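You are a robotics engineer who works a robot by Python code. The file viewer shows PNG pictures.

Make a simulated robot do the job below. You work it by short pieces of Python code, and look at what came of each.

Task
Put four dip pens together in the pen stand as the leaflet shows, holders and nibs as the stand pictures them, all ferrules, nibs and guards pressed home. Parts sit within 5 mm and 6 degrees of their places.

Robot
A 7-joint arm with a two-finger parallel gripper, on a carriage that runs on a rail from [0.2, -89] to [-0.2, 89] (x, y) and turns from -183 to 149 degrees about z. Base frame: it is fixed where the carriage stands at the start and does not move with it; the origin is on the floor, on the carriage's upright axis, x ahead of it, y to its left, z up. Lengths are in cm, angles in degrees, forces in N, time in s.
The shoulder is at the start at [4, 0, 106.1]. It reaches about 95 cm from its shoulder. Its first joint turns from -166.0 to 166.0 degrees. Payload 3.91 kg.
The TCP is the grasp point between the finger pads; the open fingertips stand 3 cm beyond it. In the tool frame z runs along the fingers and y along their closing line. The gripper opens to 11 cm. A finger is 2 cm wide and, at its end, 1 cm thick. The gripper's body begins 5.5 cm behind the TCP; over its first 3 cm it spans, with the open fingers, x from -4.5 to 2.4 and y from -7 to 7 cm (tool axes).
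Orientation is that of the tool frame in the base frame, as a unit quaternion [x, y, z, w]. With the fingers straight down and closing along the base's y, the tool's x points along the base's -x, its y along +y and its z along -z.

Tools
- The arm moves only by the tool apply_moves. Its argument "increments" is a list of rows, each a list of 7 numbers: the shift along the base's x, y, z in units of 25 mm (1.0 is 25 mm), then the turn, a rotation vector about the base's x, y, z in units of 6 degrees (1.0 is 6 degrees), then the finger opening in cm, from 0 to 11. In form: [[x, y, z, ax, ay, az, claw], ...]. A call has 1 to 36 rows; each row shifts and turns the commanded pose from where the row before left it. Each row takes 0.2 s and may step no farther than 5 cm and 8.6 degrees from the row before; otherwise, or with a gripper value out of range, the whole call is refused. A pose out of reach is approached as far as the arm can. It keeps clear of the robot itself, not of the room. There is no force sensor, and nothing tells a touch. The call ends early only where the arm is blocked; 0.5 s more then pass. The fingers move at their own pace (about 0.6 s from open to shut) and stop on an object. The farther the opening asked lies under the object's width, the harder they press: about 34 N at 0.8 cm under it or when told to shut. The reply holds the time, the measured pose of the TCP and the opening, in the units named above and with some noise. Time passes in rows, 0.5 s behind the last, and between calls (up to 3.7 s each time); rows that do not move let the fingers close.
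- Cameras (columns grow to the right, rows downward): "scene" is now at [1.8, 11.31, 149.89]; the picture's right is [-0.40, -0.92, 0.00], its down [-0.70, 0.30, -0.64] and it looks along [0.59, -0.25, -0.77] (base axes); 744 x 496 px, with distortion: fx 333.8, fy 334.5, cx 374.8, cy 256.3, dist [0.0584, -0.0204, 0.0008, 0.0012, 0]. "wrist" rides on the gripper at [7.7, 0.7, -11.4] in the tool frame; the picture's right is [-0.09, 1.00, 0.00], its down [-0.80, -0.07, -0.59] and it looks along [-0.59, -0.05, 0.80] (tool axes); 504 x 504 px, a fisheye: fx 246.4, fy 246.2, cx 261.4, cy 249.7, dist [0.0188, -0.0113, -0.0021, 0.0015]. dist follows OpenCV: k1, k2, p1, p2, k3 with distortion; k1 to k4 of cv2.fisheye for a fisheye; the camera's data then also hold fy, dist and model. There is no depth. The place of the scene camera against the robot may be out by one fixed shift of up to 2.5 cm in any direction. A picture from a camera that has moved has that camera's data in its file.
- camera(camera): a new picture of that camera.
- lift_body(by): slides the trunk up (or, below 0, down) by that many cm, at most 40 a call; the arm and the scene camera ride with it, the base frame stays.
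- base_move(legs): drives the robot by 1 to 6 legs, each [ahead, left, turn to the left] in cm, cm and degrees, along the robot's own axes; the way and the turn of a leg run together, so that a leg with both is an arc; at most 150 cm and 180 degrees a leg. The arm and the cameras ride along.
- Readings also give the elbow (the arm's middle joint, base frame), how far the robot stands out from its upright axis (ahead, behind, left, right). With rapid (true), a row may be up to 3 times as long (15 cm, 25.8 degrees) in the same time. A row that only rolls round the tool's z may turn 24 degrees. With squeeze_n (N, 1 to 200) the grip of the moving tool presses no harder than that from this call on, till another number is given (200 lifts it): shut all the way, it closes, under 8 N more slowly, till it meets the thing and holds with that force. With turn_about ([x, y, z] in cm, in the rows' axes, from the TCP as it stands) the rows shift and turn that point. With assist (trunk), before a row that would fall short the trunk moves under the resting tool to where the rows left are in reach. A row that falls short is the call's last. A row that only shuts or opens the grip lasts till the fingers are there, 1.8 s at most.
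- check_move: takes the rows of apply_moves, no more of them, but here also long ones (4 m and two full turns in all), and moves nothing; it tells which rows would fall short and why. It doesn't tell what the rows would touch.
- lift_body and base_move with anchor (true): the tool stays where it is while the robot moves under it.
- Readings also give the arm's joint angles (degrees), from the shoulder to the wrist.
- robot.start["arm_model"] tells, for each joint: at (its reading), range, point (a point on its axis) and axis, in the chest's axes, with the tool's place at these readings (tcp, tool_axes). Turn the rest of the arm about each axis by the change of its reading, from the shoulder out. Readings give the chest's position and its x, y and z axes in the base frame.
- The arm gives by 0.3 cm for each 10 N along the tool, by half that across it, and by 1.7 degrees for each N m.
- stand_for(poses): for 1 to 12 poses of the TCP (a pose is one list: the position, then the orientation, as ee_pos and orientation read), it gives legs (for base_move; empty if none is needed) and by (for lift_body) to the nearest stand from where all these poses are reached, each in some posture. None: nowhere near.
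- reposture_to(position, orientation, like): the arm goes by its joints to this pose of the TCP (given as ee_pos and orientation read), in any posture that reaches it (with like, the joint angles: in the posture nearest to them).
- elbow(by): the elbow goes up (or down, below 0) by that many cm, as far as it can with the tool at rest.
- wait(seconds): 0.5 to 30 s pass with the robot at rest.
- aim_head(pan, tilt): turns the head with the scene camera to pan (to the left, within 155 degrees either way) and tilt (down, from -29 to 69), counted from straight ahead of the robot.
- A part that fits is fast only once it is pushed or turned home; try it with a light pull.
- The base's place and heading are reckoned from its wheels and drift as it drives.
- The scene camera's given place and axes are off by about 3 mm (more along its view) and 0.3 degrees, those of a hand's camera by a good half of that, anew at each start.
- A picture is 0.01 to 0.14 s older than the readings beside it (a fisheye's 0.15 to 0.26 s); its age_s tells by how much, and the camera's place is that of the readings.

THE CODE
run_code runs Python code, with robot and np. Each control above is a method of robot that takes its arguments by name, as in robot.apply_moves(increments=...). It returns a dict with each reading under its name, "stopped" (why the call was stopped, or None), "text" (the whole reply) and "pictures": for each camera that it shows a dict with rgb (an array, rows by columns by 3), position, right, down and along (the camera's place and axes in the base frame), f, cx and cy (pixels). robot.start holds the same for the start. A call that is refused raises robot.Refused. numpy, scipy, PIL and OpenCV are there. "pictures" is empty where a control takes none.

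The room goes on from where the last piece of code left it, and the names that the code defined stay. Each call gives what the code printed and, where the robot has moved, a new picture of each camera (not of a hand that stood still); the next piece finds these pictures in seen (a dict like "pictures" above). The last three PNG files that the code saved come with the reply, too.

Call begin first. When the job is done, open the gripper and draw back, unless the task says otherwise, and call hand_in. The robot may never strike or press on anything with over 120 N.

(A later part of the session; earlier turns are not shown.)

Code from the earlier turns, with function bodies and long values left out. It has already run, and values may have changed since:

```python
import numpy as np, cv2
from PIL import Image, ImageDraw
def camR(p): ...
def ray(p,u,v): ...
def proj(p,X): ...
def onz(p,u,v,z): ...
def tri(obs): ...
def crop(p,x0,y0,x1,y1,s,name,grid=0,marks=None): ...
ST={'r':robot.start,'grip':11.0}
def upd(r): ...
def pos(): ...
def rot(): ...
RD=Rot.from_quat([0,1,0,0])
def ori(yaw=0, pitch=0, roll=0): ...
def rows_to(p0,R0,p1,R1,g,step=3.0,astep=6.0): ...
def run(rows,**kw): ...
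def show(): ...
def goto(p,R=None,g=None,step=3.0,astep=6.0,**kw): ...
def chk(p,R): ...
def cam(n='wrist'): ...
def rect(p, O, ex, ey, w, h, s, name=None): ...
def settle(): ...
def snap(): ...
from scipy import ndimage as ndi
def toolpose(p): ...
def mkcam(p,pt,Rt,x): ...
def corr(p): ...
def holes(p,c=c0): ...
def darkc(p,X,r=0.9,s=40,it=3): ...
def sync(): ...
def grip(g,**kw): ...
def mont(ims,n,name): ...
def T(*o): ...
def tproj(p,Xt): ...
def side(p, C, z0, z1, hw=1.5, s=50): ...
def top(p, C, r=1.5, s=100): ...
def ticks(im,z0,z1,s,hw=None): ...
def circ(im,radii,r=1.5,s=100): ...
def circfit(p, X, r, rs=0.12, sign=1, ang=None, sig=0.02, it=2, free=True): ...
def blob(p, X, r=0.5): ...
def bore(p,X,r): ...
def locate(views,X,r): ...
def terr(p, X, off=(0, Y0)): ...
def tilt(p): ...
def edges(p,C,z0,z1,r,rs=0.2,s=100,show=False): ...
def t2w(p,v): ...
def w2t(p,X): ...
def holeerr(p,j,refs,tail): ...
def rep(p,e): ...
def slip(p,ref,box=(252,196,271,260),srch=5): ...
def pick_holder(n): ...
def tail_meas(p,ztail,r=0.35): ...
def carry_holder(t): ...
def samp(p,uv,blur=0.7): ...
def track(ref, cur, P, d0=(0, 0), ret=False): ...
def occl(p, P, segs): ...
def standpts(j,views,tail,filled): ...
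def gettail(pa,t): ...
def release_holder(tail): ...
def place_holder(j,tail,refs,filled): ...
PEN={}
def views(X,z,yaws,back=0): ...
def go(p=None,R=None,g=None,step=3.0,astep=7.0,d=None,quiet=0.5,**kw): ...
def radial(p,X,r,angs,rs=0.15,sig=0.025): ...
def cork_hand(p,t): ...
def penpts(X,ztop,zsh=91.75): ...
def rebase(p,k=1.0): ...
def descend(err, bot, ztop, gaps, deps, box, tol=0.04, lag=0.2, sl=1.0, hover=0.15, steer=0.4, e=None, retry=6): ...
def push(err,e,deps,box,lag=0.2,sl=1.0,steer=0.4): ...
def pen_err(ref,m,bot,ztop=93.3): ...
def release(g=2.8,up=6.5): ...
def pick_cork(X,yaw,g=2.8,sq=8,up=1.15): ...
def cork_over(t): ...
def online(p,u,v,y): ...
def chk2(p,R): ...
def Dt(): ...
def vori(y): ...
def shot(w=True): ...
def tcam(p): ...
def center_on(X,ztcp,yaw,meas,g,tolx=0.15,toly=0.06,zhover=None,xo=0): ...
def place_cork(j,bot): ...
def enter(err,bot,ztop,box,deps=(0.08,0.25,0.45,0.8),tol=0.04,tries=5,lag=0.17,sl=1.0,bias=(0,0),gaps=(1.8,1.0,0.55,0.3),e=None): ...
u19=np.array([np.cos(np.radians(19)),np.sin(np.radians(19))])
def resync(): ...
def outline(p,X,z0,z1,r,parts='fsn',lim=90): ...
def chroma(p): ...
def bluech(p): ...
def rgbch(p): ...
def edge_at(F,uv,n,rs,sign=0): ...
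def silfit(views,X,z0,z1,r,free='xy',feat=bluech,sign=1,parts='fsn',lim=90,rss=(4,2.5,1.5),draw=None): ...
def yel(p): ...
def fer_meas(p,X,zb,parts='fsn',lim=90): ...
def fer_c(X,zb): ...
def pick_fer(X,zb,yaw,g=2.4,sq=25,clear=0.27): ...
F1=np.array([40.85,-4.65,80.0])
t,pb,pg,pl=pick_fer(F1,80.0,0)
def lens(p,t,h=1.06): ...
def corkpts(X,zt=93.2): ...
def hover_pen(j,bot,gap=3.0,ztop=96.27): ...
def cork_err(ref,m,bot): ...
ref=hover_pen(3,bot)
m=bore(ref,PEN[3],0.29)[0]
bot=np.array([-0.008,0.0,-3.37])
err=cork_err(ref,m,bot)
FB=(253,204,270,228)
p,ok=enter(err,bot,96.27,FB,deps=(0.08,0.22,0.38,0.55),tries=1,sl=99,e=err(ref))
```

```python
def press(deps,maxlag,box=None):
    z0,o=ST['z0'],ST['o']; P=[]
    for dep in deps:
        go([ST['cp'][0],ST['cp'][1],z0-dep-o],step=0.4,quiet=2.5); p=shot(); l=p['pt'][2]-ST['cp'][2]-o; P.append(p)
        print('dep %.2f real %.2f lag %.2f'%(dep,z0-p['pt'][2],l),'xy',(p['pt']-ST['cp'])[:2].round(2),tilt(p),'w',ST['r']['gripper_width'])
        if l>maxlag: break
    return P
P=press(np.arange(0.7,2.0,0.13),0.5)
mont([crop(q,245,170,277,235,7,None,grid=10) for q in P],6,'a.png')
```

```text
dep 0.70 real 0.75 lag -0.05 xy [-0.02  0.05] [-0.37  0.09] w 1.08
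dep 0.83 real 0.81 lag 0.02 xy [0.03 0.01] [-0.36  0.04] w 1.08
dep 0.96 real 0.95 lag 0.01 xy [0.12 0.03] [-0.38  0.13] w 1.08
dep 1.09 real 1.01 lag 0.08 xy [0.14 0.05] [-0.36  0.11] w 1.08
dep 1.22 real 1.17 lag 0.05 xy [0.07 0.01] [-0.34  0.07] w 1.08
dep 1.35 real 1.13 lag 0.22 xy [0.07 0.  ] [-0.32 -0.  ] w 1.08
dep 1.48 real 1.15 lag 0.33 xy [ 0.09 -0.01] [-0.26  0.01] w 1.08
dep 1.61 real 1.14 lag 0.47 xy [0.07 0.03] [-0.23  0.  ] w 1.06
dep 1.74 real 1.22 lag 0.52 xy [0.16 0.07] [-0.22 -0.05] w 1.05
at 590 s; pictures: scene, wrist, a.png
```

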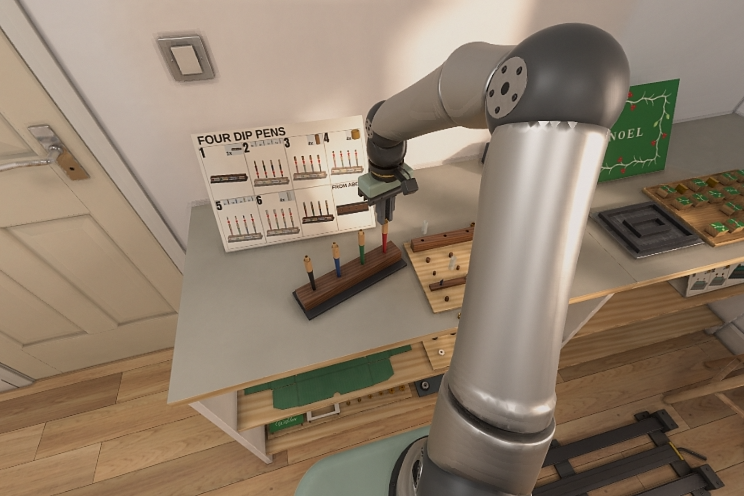

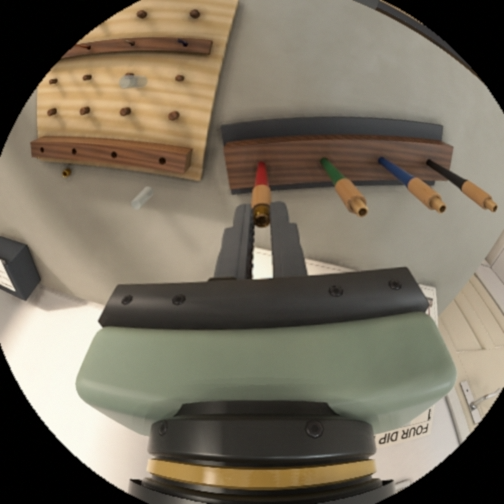

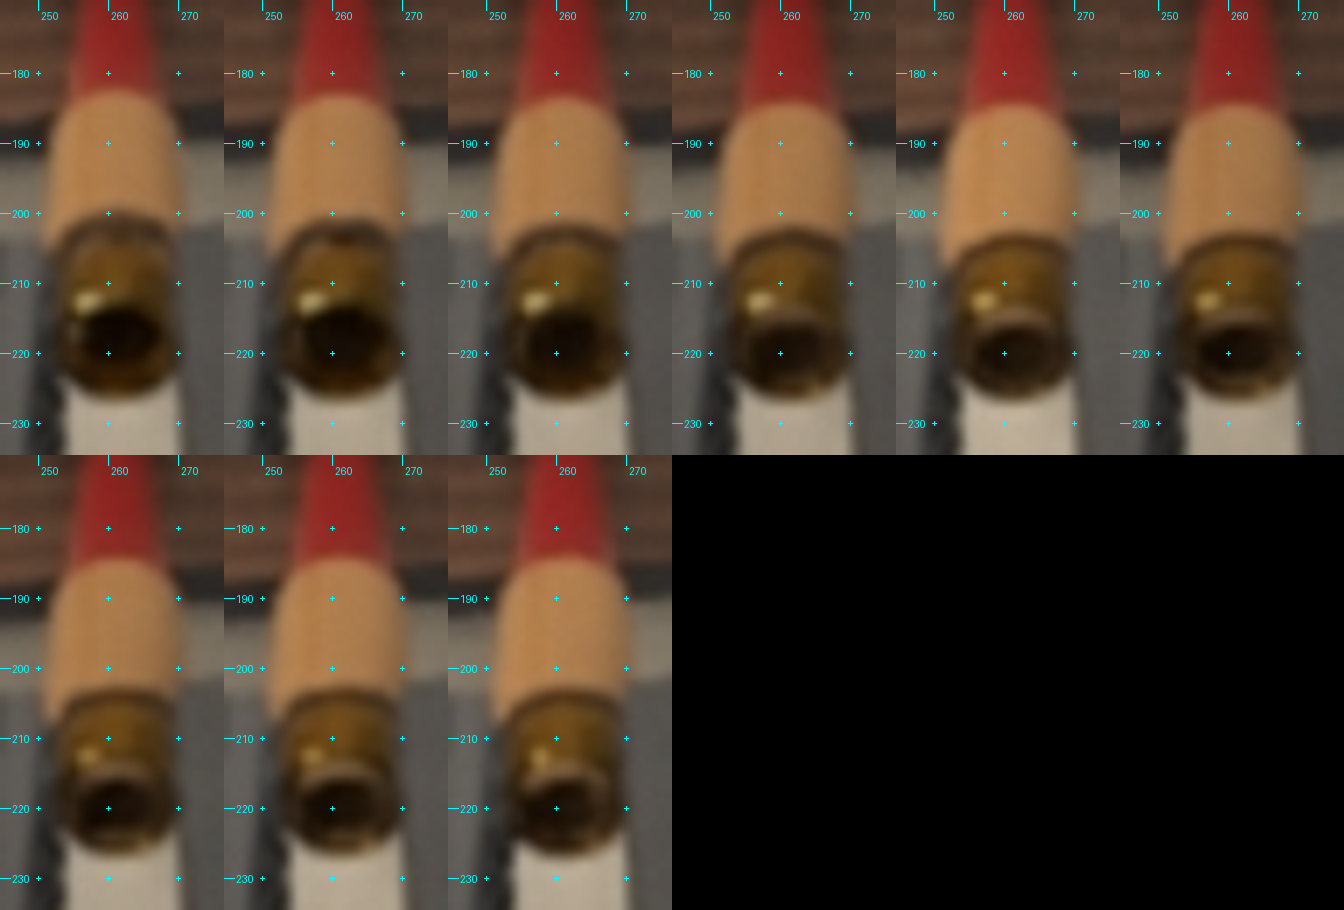

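```python
def pulltest(seat,box=(252,176,270,192),up=0.55):
    z0,o=ST['z0'],ST['o']
    go([ST['cp'][0],ST['cp'][1],z0-seat-o-0.05],step=0.4,quiet=2.5); a=shot()
    go([ST['cp'][0],ST['cp'][1],z0-seat-o+up],step=0.2); b=shot()
    s=slip(b,a,box,srch=6); print('pull: rose',(b['pt'][2]-a['pt'][2]).round(2),'shift of holder in picture',s)
    return a,b,s
a,b,s=pulltest(1.15)
mont([crop(q,235,155,287,235,8,None,grid=10) for q in (a,b)],2,'a.png')
```

```text
pull: rose 0.74 shift of holder in picture (0.0, 0.0, 0.99)
at 593 s; pictures: scene, wrist, a.png
```

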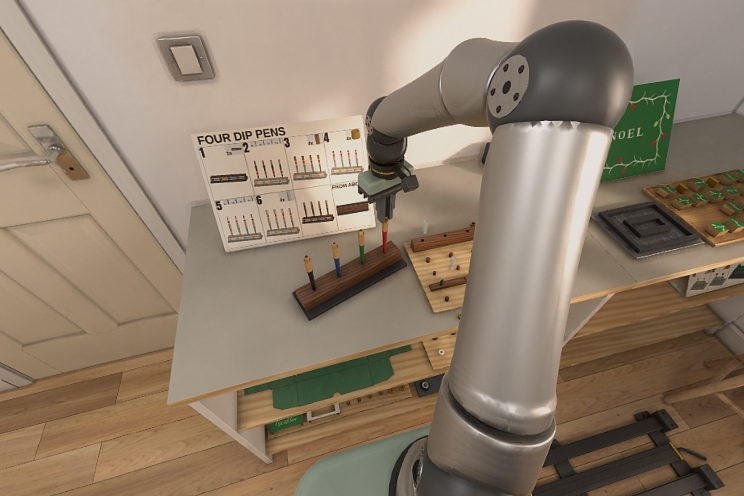

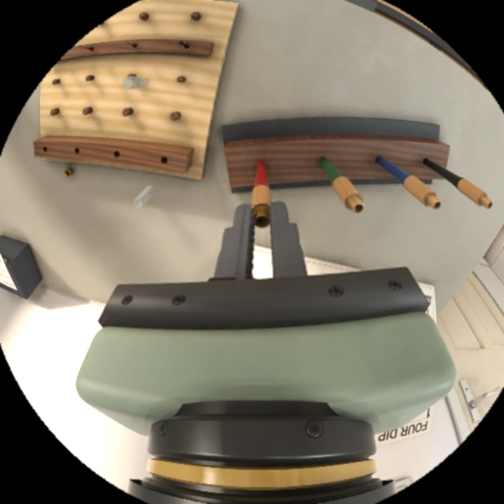

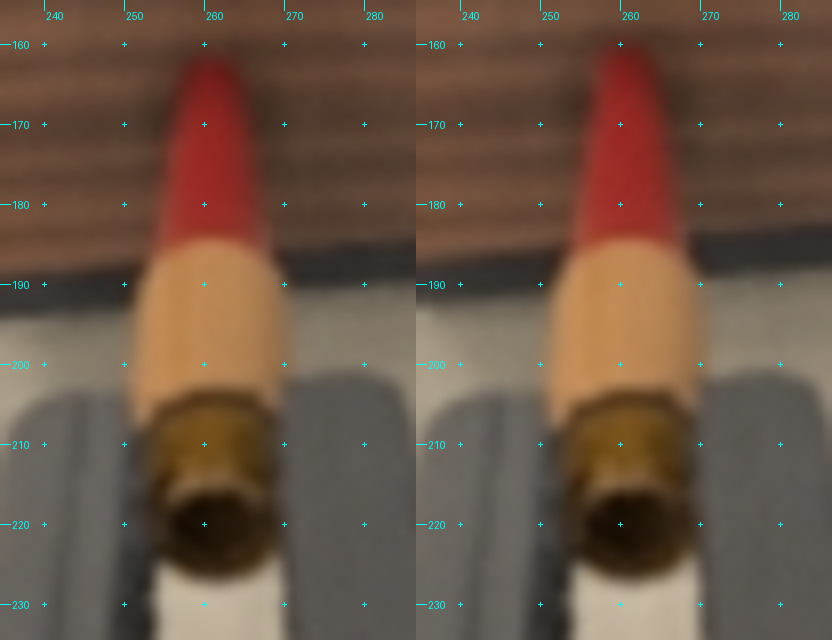

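```python
def setdown(seat,g=2.6,up=5):
    z0,o=ST['z0'],ST['o']; go([ST['cp'][0],ST['cp'][1],z0-seat-o-0.12],step=0.25); p=shot(); print('down, lag',(p['pt'][2]-ST['cp'][2]-o).round(2))
    grip(g); go(d=[0,0,up],step=1.5); p=shot(); rebase(p,0.7); return p
p=setdown(1.15); RA=p
go([45,-16,102],ori(0),g=4)
F2=np.array([35.19,-18.56,80.0])
V=views(F2,89,[0,-70])
for p in V: print(fer_c(F2,80.0)(p))
mont([top(p,[36,-20,80.5],5,60) for p in V],2,'a.png'); crop(RA,235,150,287,215,10,'b.png');
```

```text
down, lag 0.06
[ 35.16086235 -18.67465344  80.        ]
[ 35.18954188 -18.67888352  80.        ]
at 603 s; pictures: scene, wrist, a.png, b.png
```

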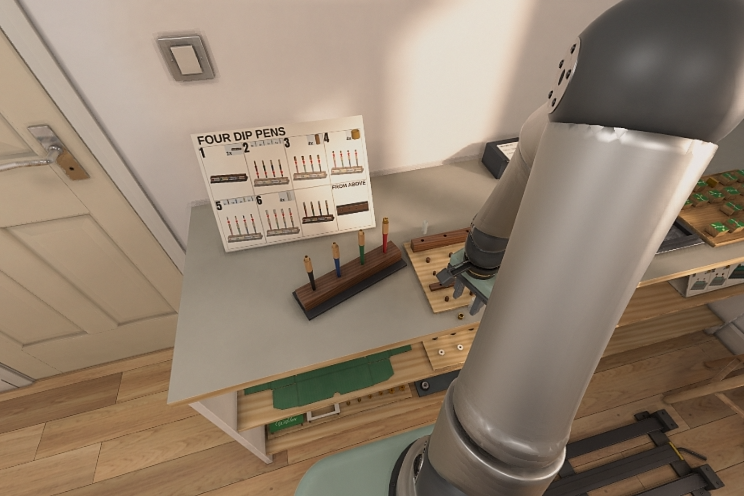

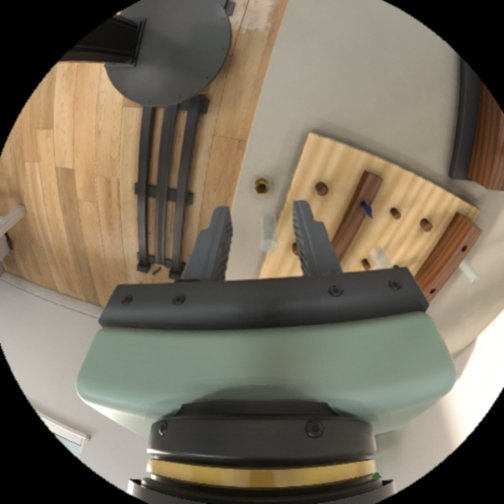

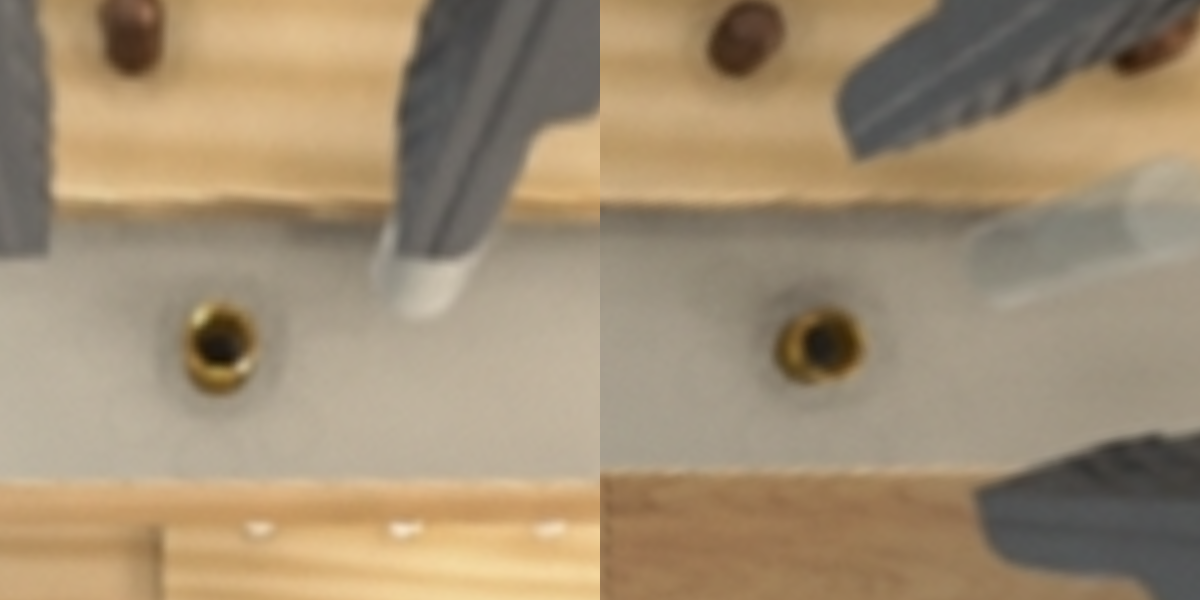

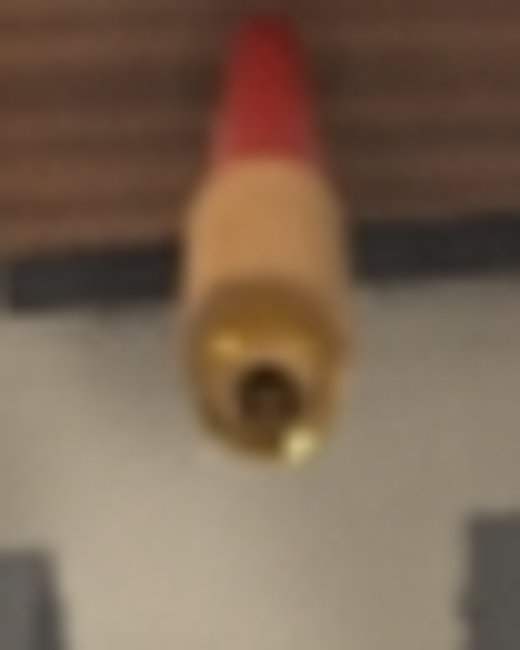

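```python
F2=np.array([35.17,-18.68,80.0]); go([F2[0],F2[1],89],ori(-35),g=2.1)
t,pb,pg,pl=pick_fer(F2,80.0,-35,g=2.1)
go([ST['cp'][0],ST['cp'][1],95]); go([42,-5,105],ori(19)); pa=shot(); bot=lens(pa,t)
crop(pa,240,190,284,235,9,'b.png',grid=10);
```

```text
feature in tool [ 0.029  0.057 -3.651] z 83.65 [0.15 0.32]
feature in tool [-0.006  0.066 -3.281] z 83.28 [0.1  0.25]
w 1.06 1.05 open [-0.006  0.066 -3.281] z 83.28 83.27
[[-0.01, 0.072, -3.281], [-0.012, 0.065, -3.281]]
[[-0.001, 0.016, -3.281], [0.03, 0.1, -3.281]]
[[-0.003, 0.013, -3.281], [0.286, -0.005, -3.281]]
lens 260.87 215.24 size 18.875 12.875 [-0.1   -0.026 -2.751]
at 615 s; pictures: scene, wrist, a.png, b.png
```

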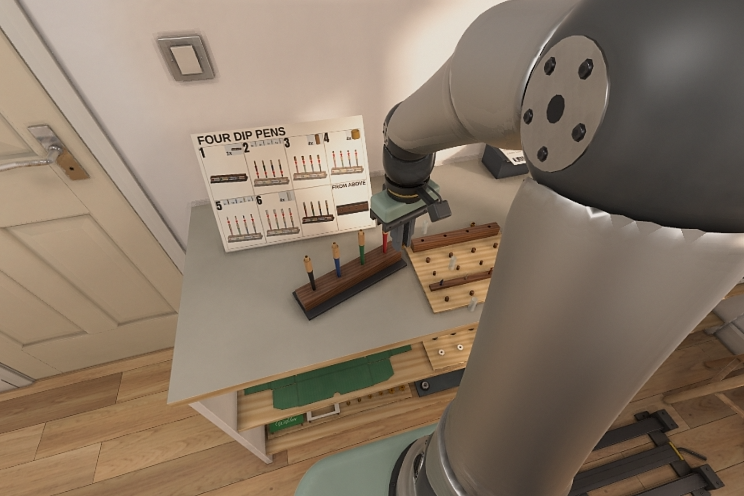

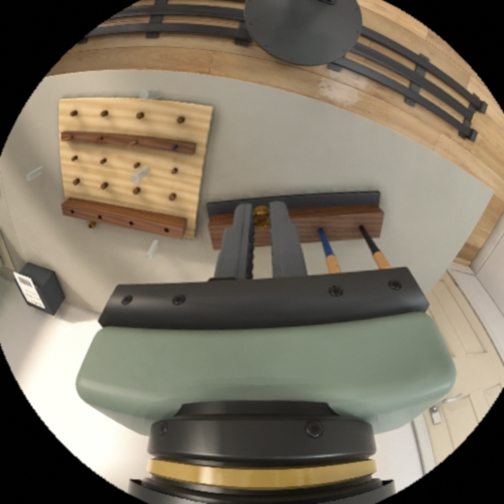

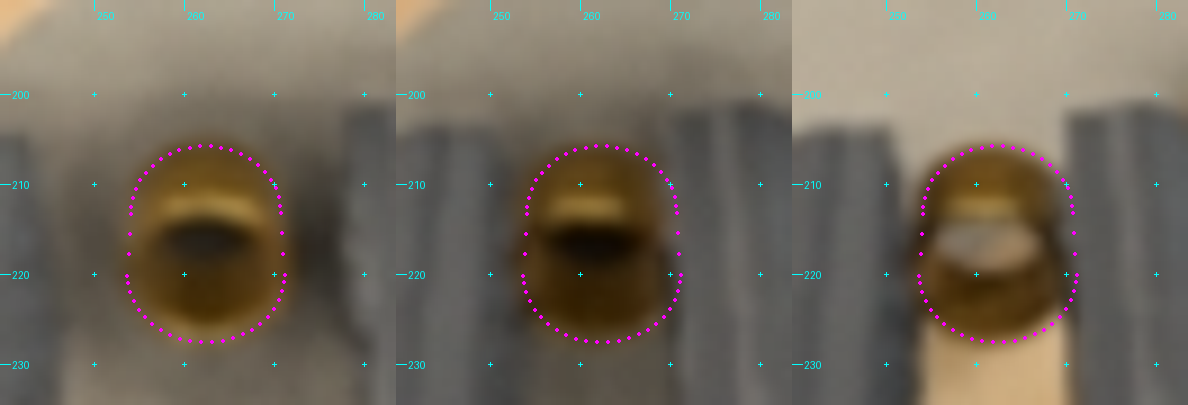

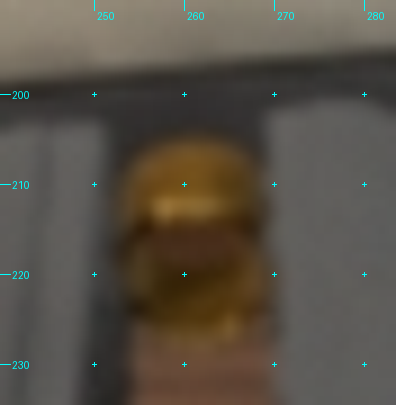

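```python
def place_fer(j,t,bias=-0.04,tries=2):
    ref=hover_pen(j,np.array([t[0],0,t[2]])); m=bore(ref,PEN[j],0.29)[0]; print('peg',(m-PEN[j]).round(2)); b=lens(ref,t)
    assert abs(b[0]-t[0])<0.08
    bot=np.array([(b[0]+t[0])/2,0.0,t[2]]); err=cork_err(ref,m,bot)
    crop(ref,240,160,282,235,7,'c.png',marks=proj(ref,[m]))
    p,ok=enter(err,bot,96.27,FB,deps=(0.08,0.22,0.38,0.55),tries=tries,sl=99,e=err(ref),bias=bias*u19,lag=0.2); print('entered',ok)
    if not ok: return None,(err,bot)
    P=press((0.75,0.95,1.15,1.3,1.45,1.6,1.75,1.9),0.5); seat=np.mean([ST['z0']-q['pt'][2] for q in P[-3:]]); print('seat',seat)
    a,b,s=pulltest(seat-0.03)
    mont([crop(q,235,155,287,235,6,None,grid=10) for q in (P[-1],a,b)],3,'a.png')
    return seat-0.03,s
seat,s=place_fer(2,t)
```

```text
peg [ 0.07 -0.03  0.  ]
lens 261.37 216.26 size 11.625 6.25 [-2.000e-02 -1.000e-03 -2.751e+00]
gap 1.77 cmd [53.61  0.38] err [-0.068  0.062]
gap 1.03 cmd [53.58  0.41] err [-0.022  0.069]
gap 0.62 cmd [53.57  0.43] err [ 0.085 -0.047]
gap 0.25 cmd [53.59  0.42] err [ 0.048 -0.049]
gap 0.15 cmd [53.6   0.42] err [ 0.031 -0.034]
gap 0.28 cmd [53.62  0.4 ] err [-0.049 -0.025]
gap 0.22 cmd [53.62  0.38] err [0.018 0.104]
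gap 0.19 cmd [53.62  0.4 ] err [-0.062 -0.02 ]
gap 0.11 cmd [53.6   0.41] err [-0.057 -0.011]
gap 0.22 cmd [53.58  0.41] err [-0.01   0.083]
gap 0.08 cmd [53.58  0.44] err [-0.064 -0.013]
gap 0.28 cmd [53.54  0.43] err [ 0.036 -0.041]
dep 0.08 real 0.01 lag 0.07 err [0.057 0.015] slip (0.0, 0.4, 0.67) xy [ 0.03 -0.04] w 1.06
dep 0.22 real 0.17 lag 0.05 err [0.028 0.013] slip (-1.0, -5.6, 0.39) xy [-0.04  0.01] w 1.06
dep 0.38 real 0.29 lag 0.09 err [0.058 0.019] slip (-0.6, -5.6, 0.45) xy [ 0.01 -0.15] w 1.06
dep 0.55 real 0.40 lag 0.15 err [0.061 0.025] slip (-0.4, -5.4, 0.48) xy [-0.02 -0.02] w 1.06
entered True
dep 0.75 real 0.65 lag 0.10 xy [ 0.01 -0.07] [-0.07  0.03] w 1.06
dep 0.95 real 0.86 lag 0.09 xy [-0.08  0.02] [-0.2   0.09] w 1.06
dep 1.15 real 1.02 lag 0.13 xy [-0.12  0.01] [-0.15  0.07] w 1.06
dep 1.30 real 1.02 lag 0.28 xy [-0.05 -0.04] [-0.11  0.05] w 1.06
dep 1.45 real 1.05 lag 0.40 xy [-0.03  0.01] [0.04 0.06] w 1.06
dep 1.60 real 1.13 lag 0.47 xy [-0.03 -0.01] [0.07 0.05] w 1.06
dep 1.75 real 1.06 lag 0.69 xy [-0.02 -0.05] [0.12 0.1 ] w 1.06
seat 1.0801478841295022
pull: rose 0.6 shift of holder in picture (0.0, 0.0, 0.99)
at 644 s; pictures: scene, wrist, c.png, a.png
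```

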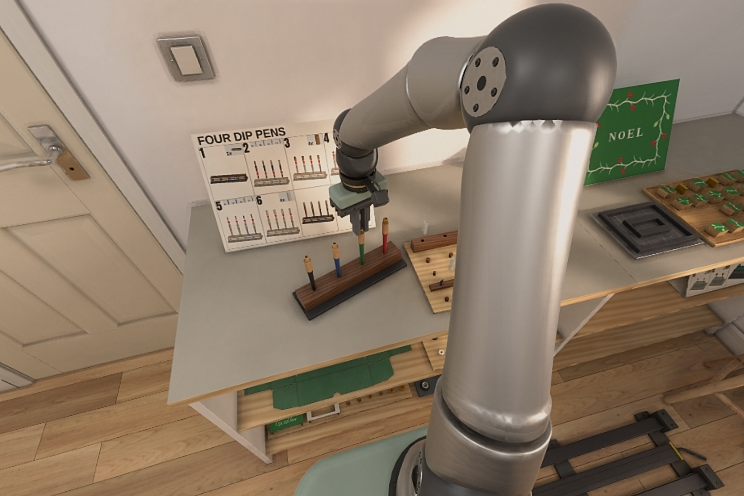

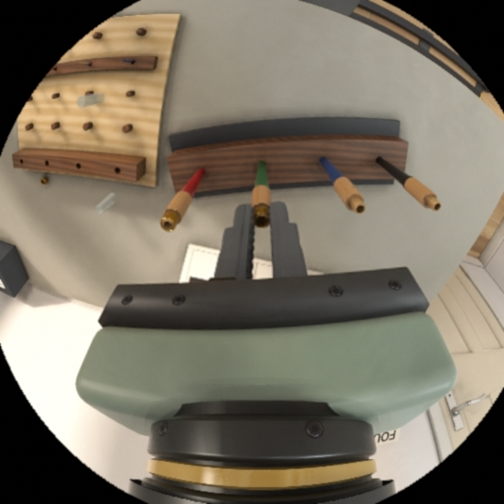

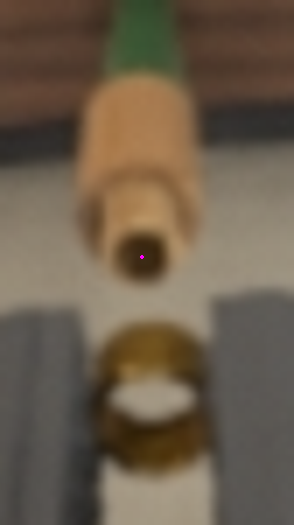

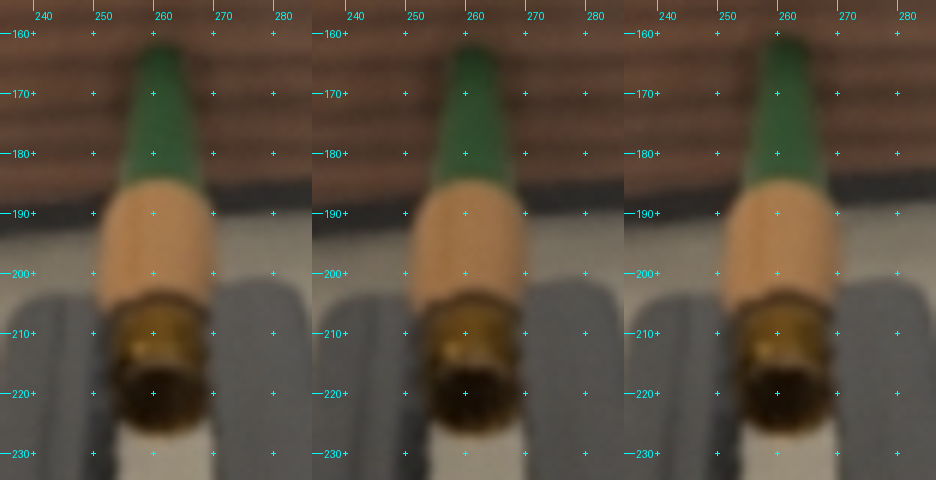

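```python
p=setdown(seat)
go([60,-25,102],ori(0),g=5)
F3=np.array([62.4,-34.85,80.0]); F4=np.array([59.5,-40.3,80.8])
V3=views(F3,89,[0]); 
V4=views(F4,89,[0,70,140]); go([63,-37.5,89],ori(150)); V4.append(shot())
for p in V3+V4[3:]: print(fer_c(F3,80.0)(p))
mont([top(p,[60,-39,80.8],5,60) for p in V4],2,'a.png')
```

```text
down, lag 0.02
[ 62.3427512  -34.80450189  80.        ]
[ 62.17989995 -34.7691563   80.        ]
at 660 s; pictures: scene, wrist, a.png
```

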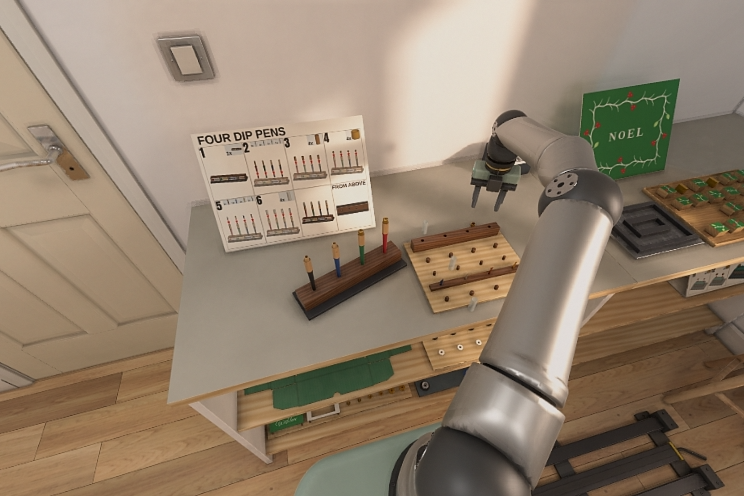

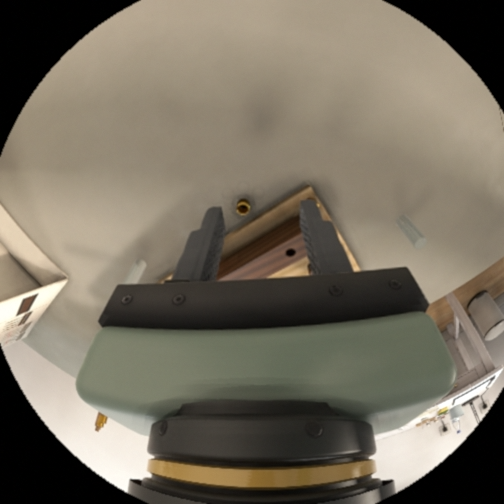

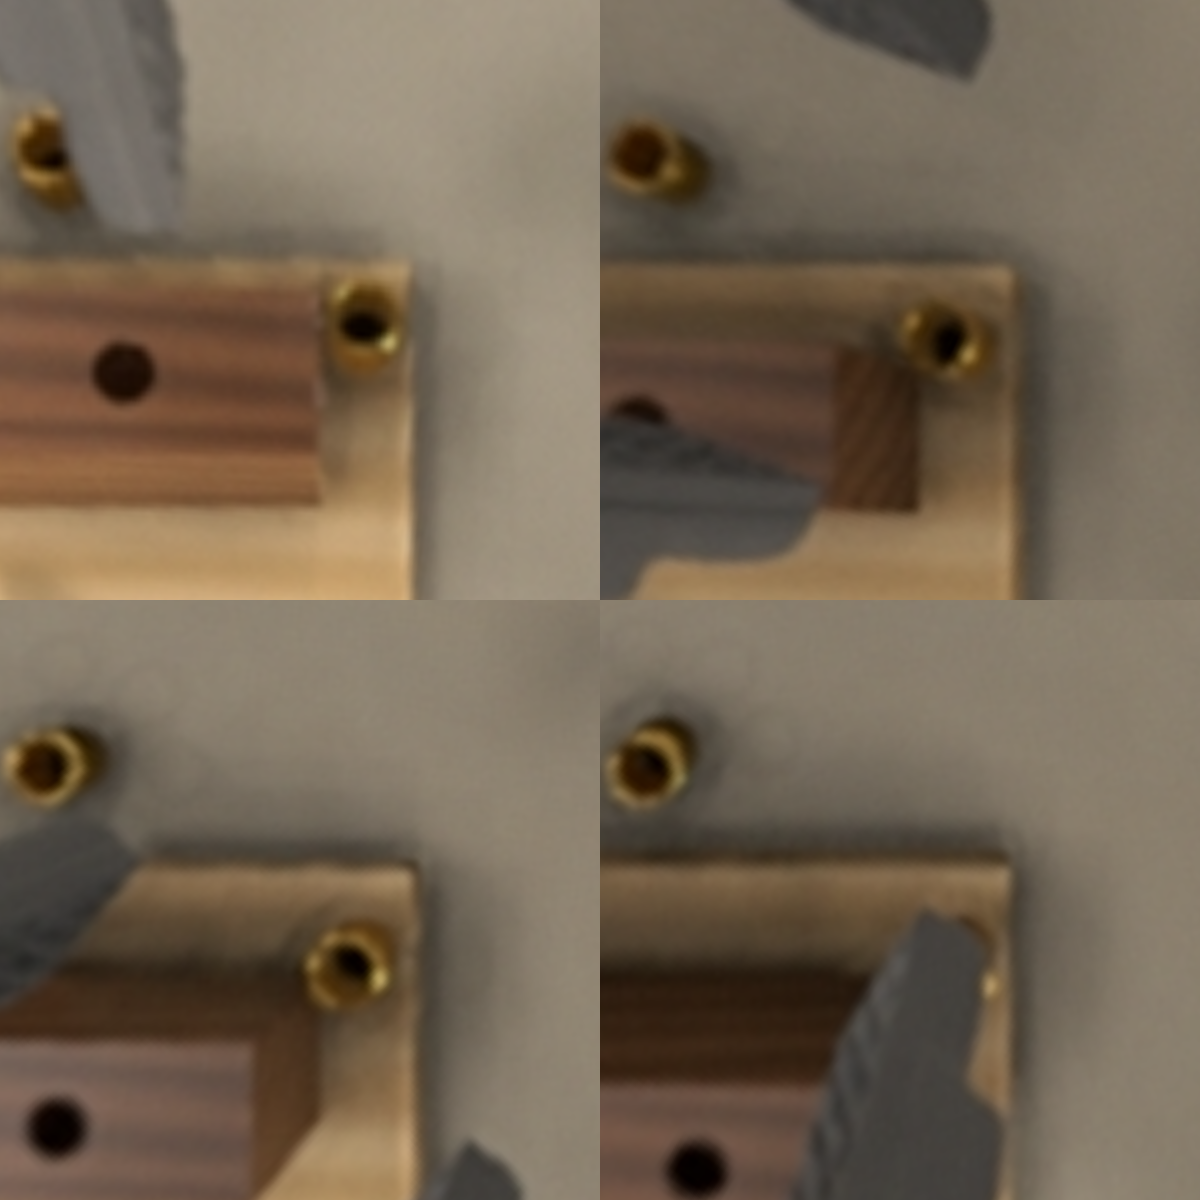

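```python
F3=np.array([62.28,-34.8,80.0]); go([F3[0],F3[1],90],ori(75),g=2.4); go(R=ori(0))
t,pb,pg,pl=pick_fer(F3,80.0,0,g=2.4)
print(lens(pl,t))
```

```text
feature in tool [-0.042 -0.004 -3.569] z 83.57 [-0.26  0.14]
feature in tool [-0.    -0.026 -3.452] z 83.45 [-0.28  0.05]
w 1.07 1.07 open [-0.    -0.026 -3.452] z 83.45 83.45
[[0.006, -0.02, -3.452], [-0.019, -0.024, -3.452]]
[[-0.003, -0.014, -3.452], [-0.043, -0.142, -3.452]]
[[-0.026, -0.012, -3.452], [0.208, 0.088, -3.452]]
lens 261.24 214.72 size 11.625 6.375 [-0.045 -0.007 -2.922]
[-0.04463687 -0.00681605 -3.45237978]
at 673 s; pictures: scene, wrist, a.png
```

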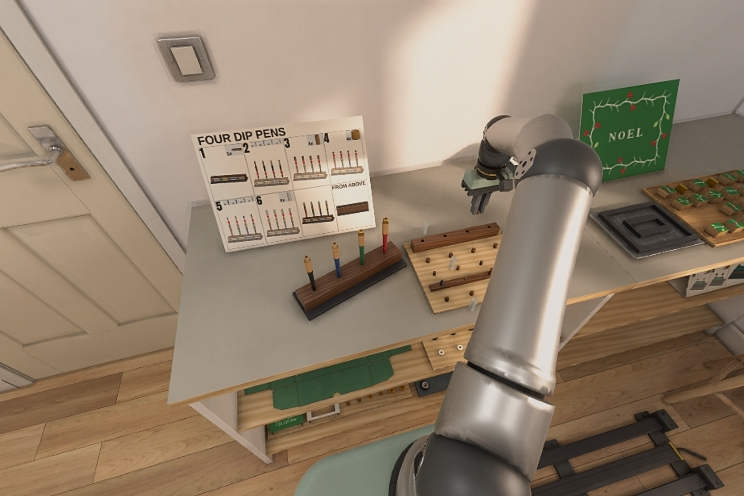

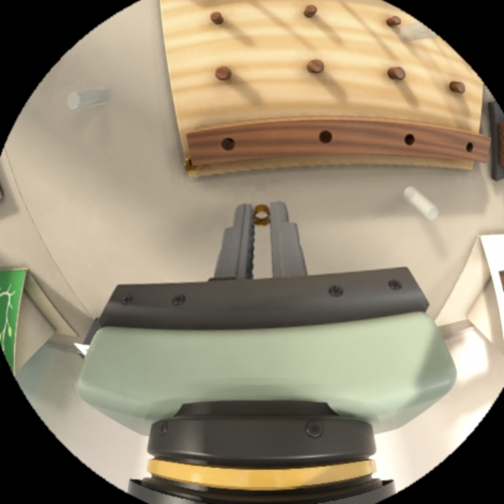

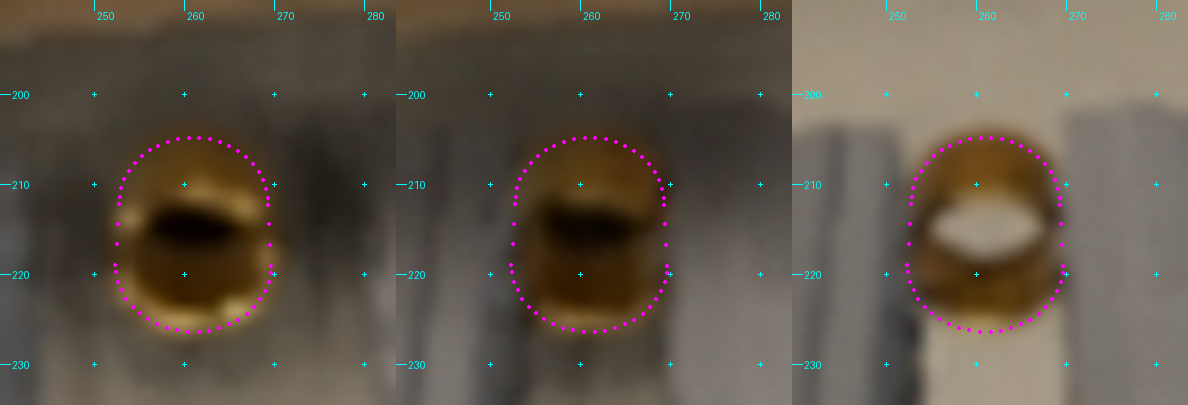

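```python
t[0]=-0.02
go([60,-30,105],ori(19)); seat,s=place_fer(1,t,bias=-0.02)
```

```text
peg [0.07 0.01 0.  ]
lens 260.84 214.46 size 11.375 7.375 [-0.067 -0.032 -2.922]
gap 1.85 cmd [51.36  6.83] err [0.013 0.035]
gap 0.89 cmd [51.36  6.85] err [0.01  0.023]
gap 0.62 cmd [51.37  6.86] err [0.06  0.029]
gap 0.25 cmd [51.38  6.86] err [0.054 0.026]
gap 0.09 cmd [51.4   6.88] err [0.073 0.033]
gap 0.24 cmd [51.43  6.89] err [-0.05   0.062]
gap 0.14 cmd [51.43  6.91] err [0.082 0.031]
gap 0.29 cmd [51.45  6.92] err [0.081 0.024]
gap 0.08 cmd [51.47  6.94] err [ 0.004 -0.075]
gap 0.37 cmd [51.48  6.93] err [ 0.047 -0.057]
gap 0.22 cmd [51.51  6.9 ] err [0.031 0.005]
dep 0.08 real 0.02 lag 0.06 err [ 0.022 -0.012] slip (0.0, 0.2, 0.93) xy [-0.21 -0.01] w 1.07
dep 0.22 real 0.27 lag -0.05 err [ 0.012 -0.004] slip (-0.2, 0.2, 0.6) xy [-0.23  0.02] w 1.07
dep 0.38 real 0.41 lag -0.03 err [ 0.003 -0.01 ] slip (-0.2, 0.0, 0.52) xy [-0.23  0.05] w 1.07
dep 0.55 real 0.68 lag -0.13 err [-0.061 -0.001] slip (-0.2, 0.0, 0.51) xy [-0.12 -0.02] w 1.07
entered True
dep 0.75 real 0.72 lag 0.03 xy [-0.13 -0.06] [-0.08  0.12] w 1.07
dep 0.95 real 0.93 lag 0.02 xy [-0.18 -0.04] [-0.13  0.15] w 1.07
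dep 1.15 real 1.12 lag 0.03 xy [-0.08 -0.  ] [-0.19  0.07] w 1.07
dep 1.30 real 1.19 lag 0.11 xy [-0.13 -0.07] [-0.16  0.09] w 1.07
dep 1.45 real 1.17 lag 0.28 xy [-0.11 -0.06] [-0.13  0.08] w 1.07
dep 1.60 real 1.18 lag 0.42 xy [-0.08 -0.08] [-0.07  0.08] w 1.07
dep 1.75 real 1.27 lag 0.48 xy [-0.23 -0.05] [0.07 0.09] w 1.07
dep 1.90 real 1.32 lag 0.58 xy [-0.17 -0.03] [0.09 0.08] w 1.07
seat 1.2606479039161418
pull: rose 0.48 shift of holder in picture (0.0, 0.0, 0.99)
at 706 s; pictures: scene, wrist, c.png, a.png
```

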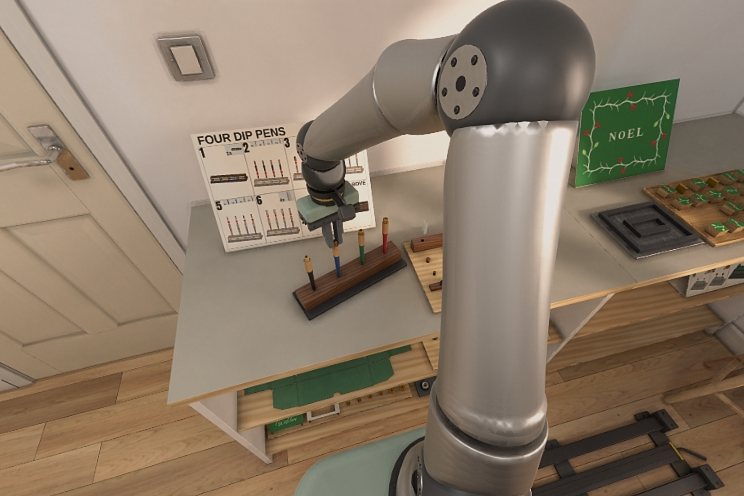

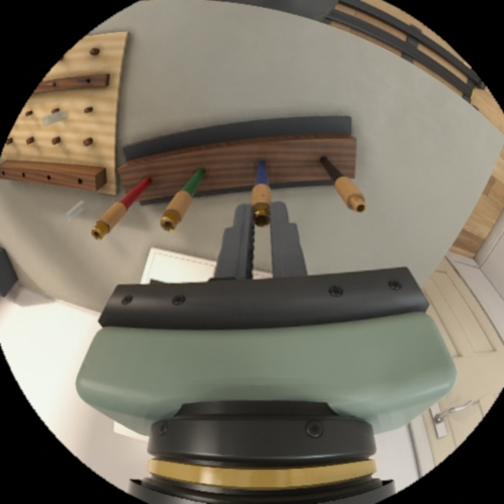

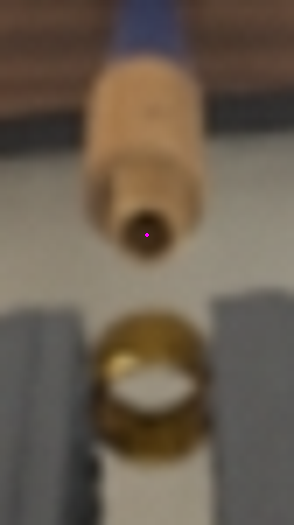

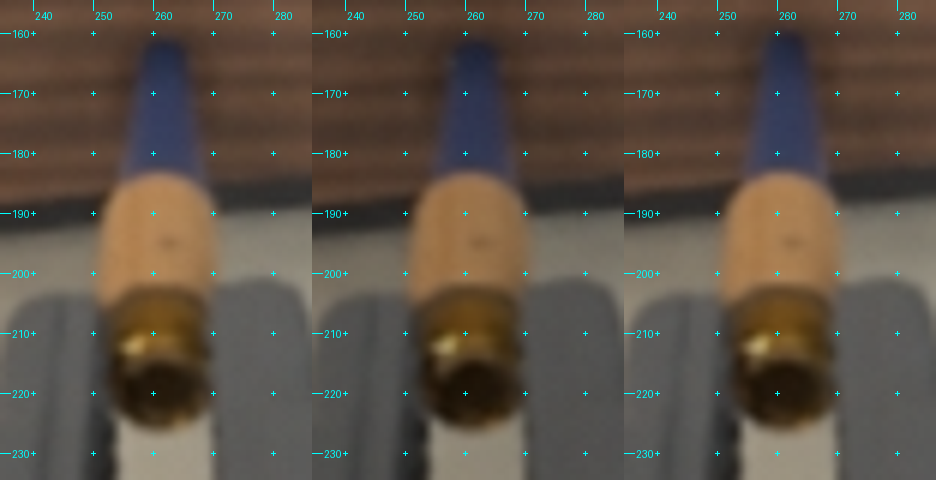

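```python
p=setdown(seat-0.03)
go([57,-25,102],ori(60),g=2.3); go([59.6,-40.3,92],ori(135))
go([59.6,-40.3,87.8]); A=shot()
F4=locate(V4[:3]+[A],[59.3,-40.0,81.77],0.44)
print(fer_c(F4,80.8)(A))
def foot(C,yaw,g,xo,z):
    R=ori(yaw); P=[]
    for s in (-1,1):
        for a in np.linspace(0,1,9):
            for (x,y) in [(-1+2*a,g/2),(-1+2*a,g/2+1),(-1,g/2+a),(1,g/2+a)]: P.append(np.array([C[0],C[1],z])+R.apply([x+xo,s*y,0]))
    return np.array(P)
def topm(p,C,r,s,marks):
    I=Image.fromarray(top(p,C,r,s)); d=ImageDraw.Draw(I)
    for m in marks:
        X=(C[1]+r-m[1])*s; Y=(C[0]+r-m[0])*s; d.ellipse([X-1.5,Y-1.5,X+1.5,Y+1.5],fill=(0,255,255))
    return np.array(I)
mk=np.r_[foot(F4,135,2.3,0.35,0),foot(F4,135,1.1,0.35,0)]
mont([topm(q,[F4[0],F4[1],z],3.5,70,mk) for z in (83.85,80.8) for q in (V4[0],V4[1],A)],3,'a.png')
```

```text
down, lag 0.02
loc [ 59.215 -40.136  82.033] [0.062, 0.019, 0.034, 0.028] r [np.float64(0.44), np.float64(0.42), np.float64(0.42), np.float64(0.41)] fit [0.012, 0.026, 0.007, 0.008]
[ 59.13775489 -40.04875902  80.8       ]
at 716 s; pictures: scene, wrist, a.png
```

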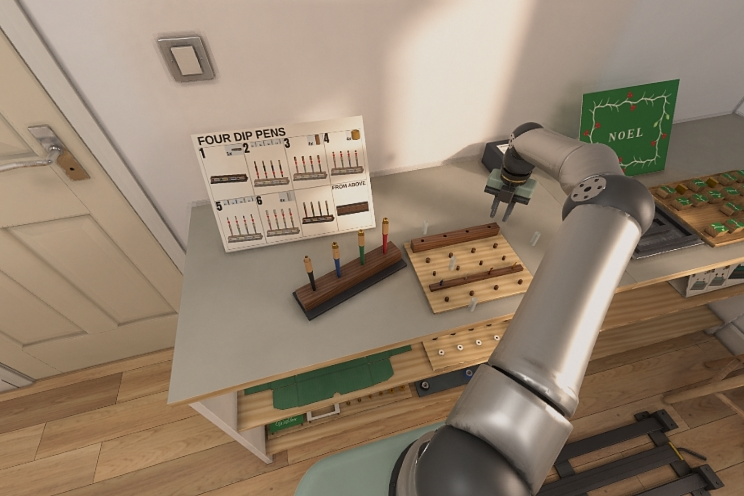

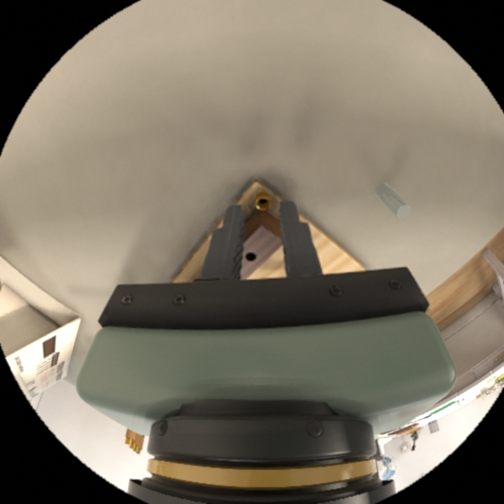

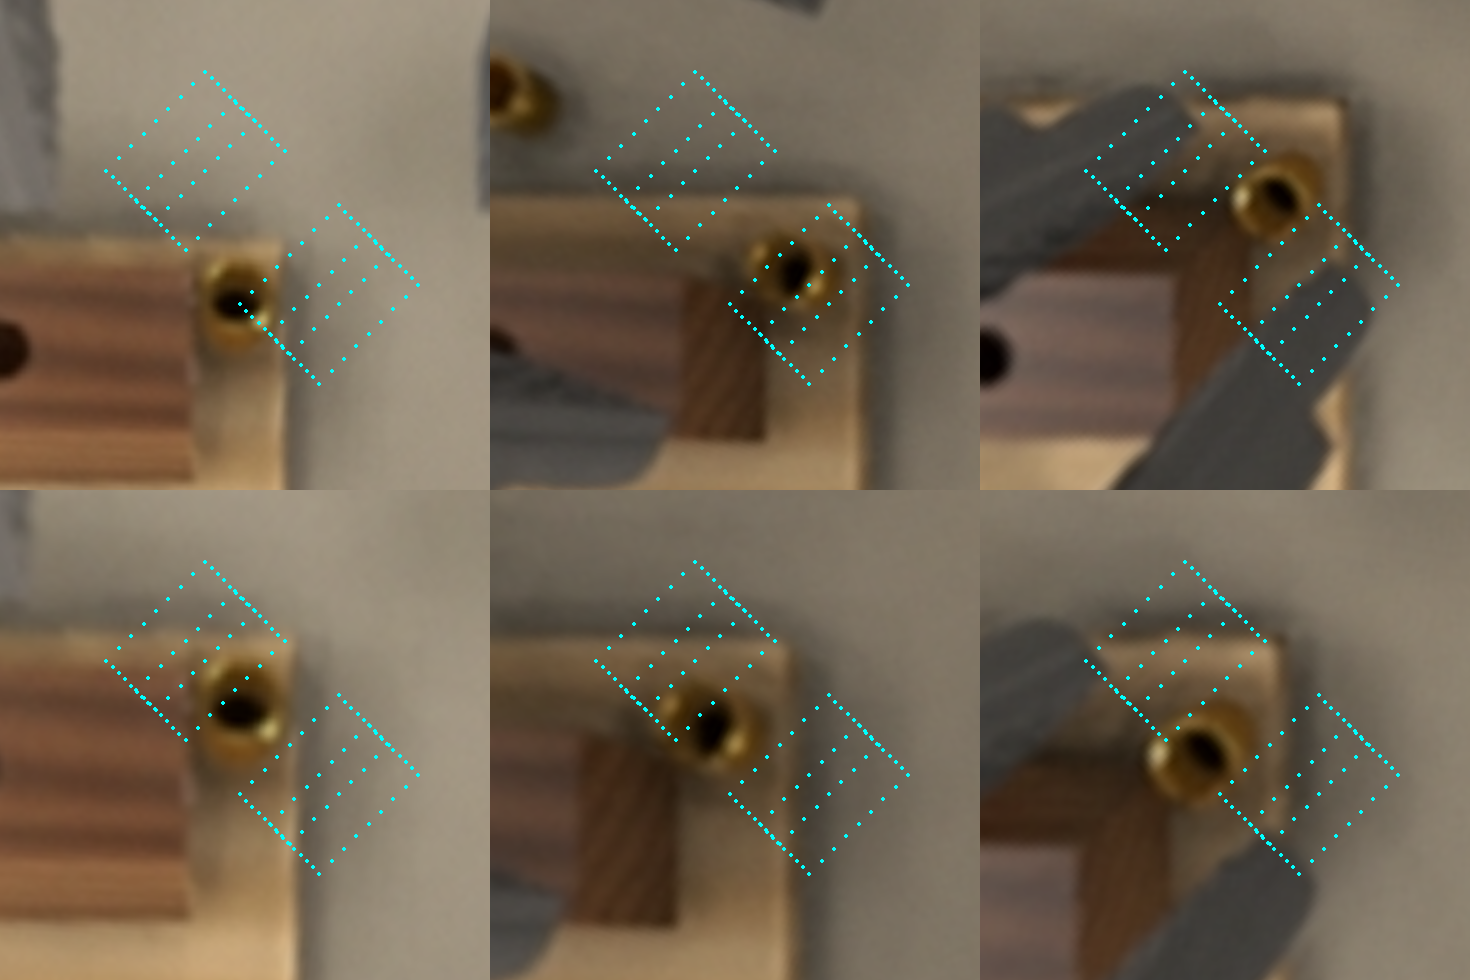

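```python
def pick_fer(X,zb,yaw,g=2.4,sq=25,clear=0.27,xo=0,zh=6,tolx=0.15):
    pb,t=center_on([X[0],X[1],zb],zb+3.04+clear,yaw,fer_c(X,zb),g,zhover=zb+zh,xo=xo,tolx=tolx)
    w=grip(0,squeeze_n=sq); pg=shot()
    o=ori(yaw).apply([xo,0,0])
    go(d=[o[0]*0.5,o[1]*0.5,0.8],step=0.4); go(d=[o[0],o[1],4.5],step=1.5); pl=shot()
    print('w',w,ST['r']['gripper_width'],'open',t.round(3),'z',pb['pt'][2].round(2),pg['pt'][2].round(2))
    mont([crop(q,240,190,284,235,9,None,grid=10,marks=outline(tcam(q),t,t[2]+.08,t[2]+1.03,0.565)[0]) for q in (pb,pg,pl)],3,'a.png')
    return t,pb,pg,pl
t,pb,pg,pl=pick_fer([59.2,-40.1],80.85,127,g=2.3,clear=0.27,xo=0.38,zh=6.8,tolx=0.1)
go([62,-40,93],ori(60)); go([62,-30,105],ori(19)); pa=shot(); lens(pa,t); crop(pa,240,190,284,235,9,'b.png',grid=10);
```

```text
feature in tool [ 0.399  0.156 -3.603] z 84.45 [-0.05 -0.  ]
feature in tool [ 4.290e-01  1.000e-03 -3.474e+00] z 84.32 [ 0.06 -0.08]
w 1.1 1.1 open [ 4.290e-01  1.000e-03 -3.474e+00] z 84.32 84.32
lens 261.9 220.33 size 10.625 5.375 [ 4.030e-01 -2.000e-03 -2.944e+00]
at 729 s; pictures: scene, wrist, a.png, b.png
```

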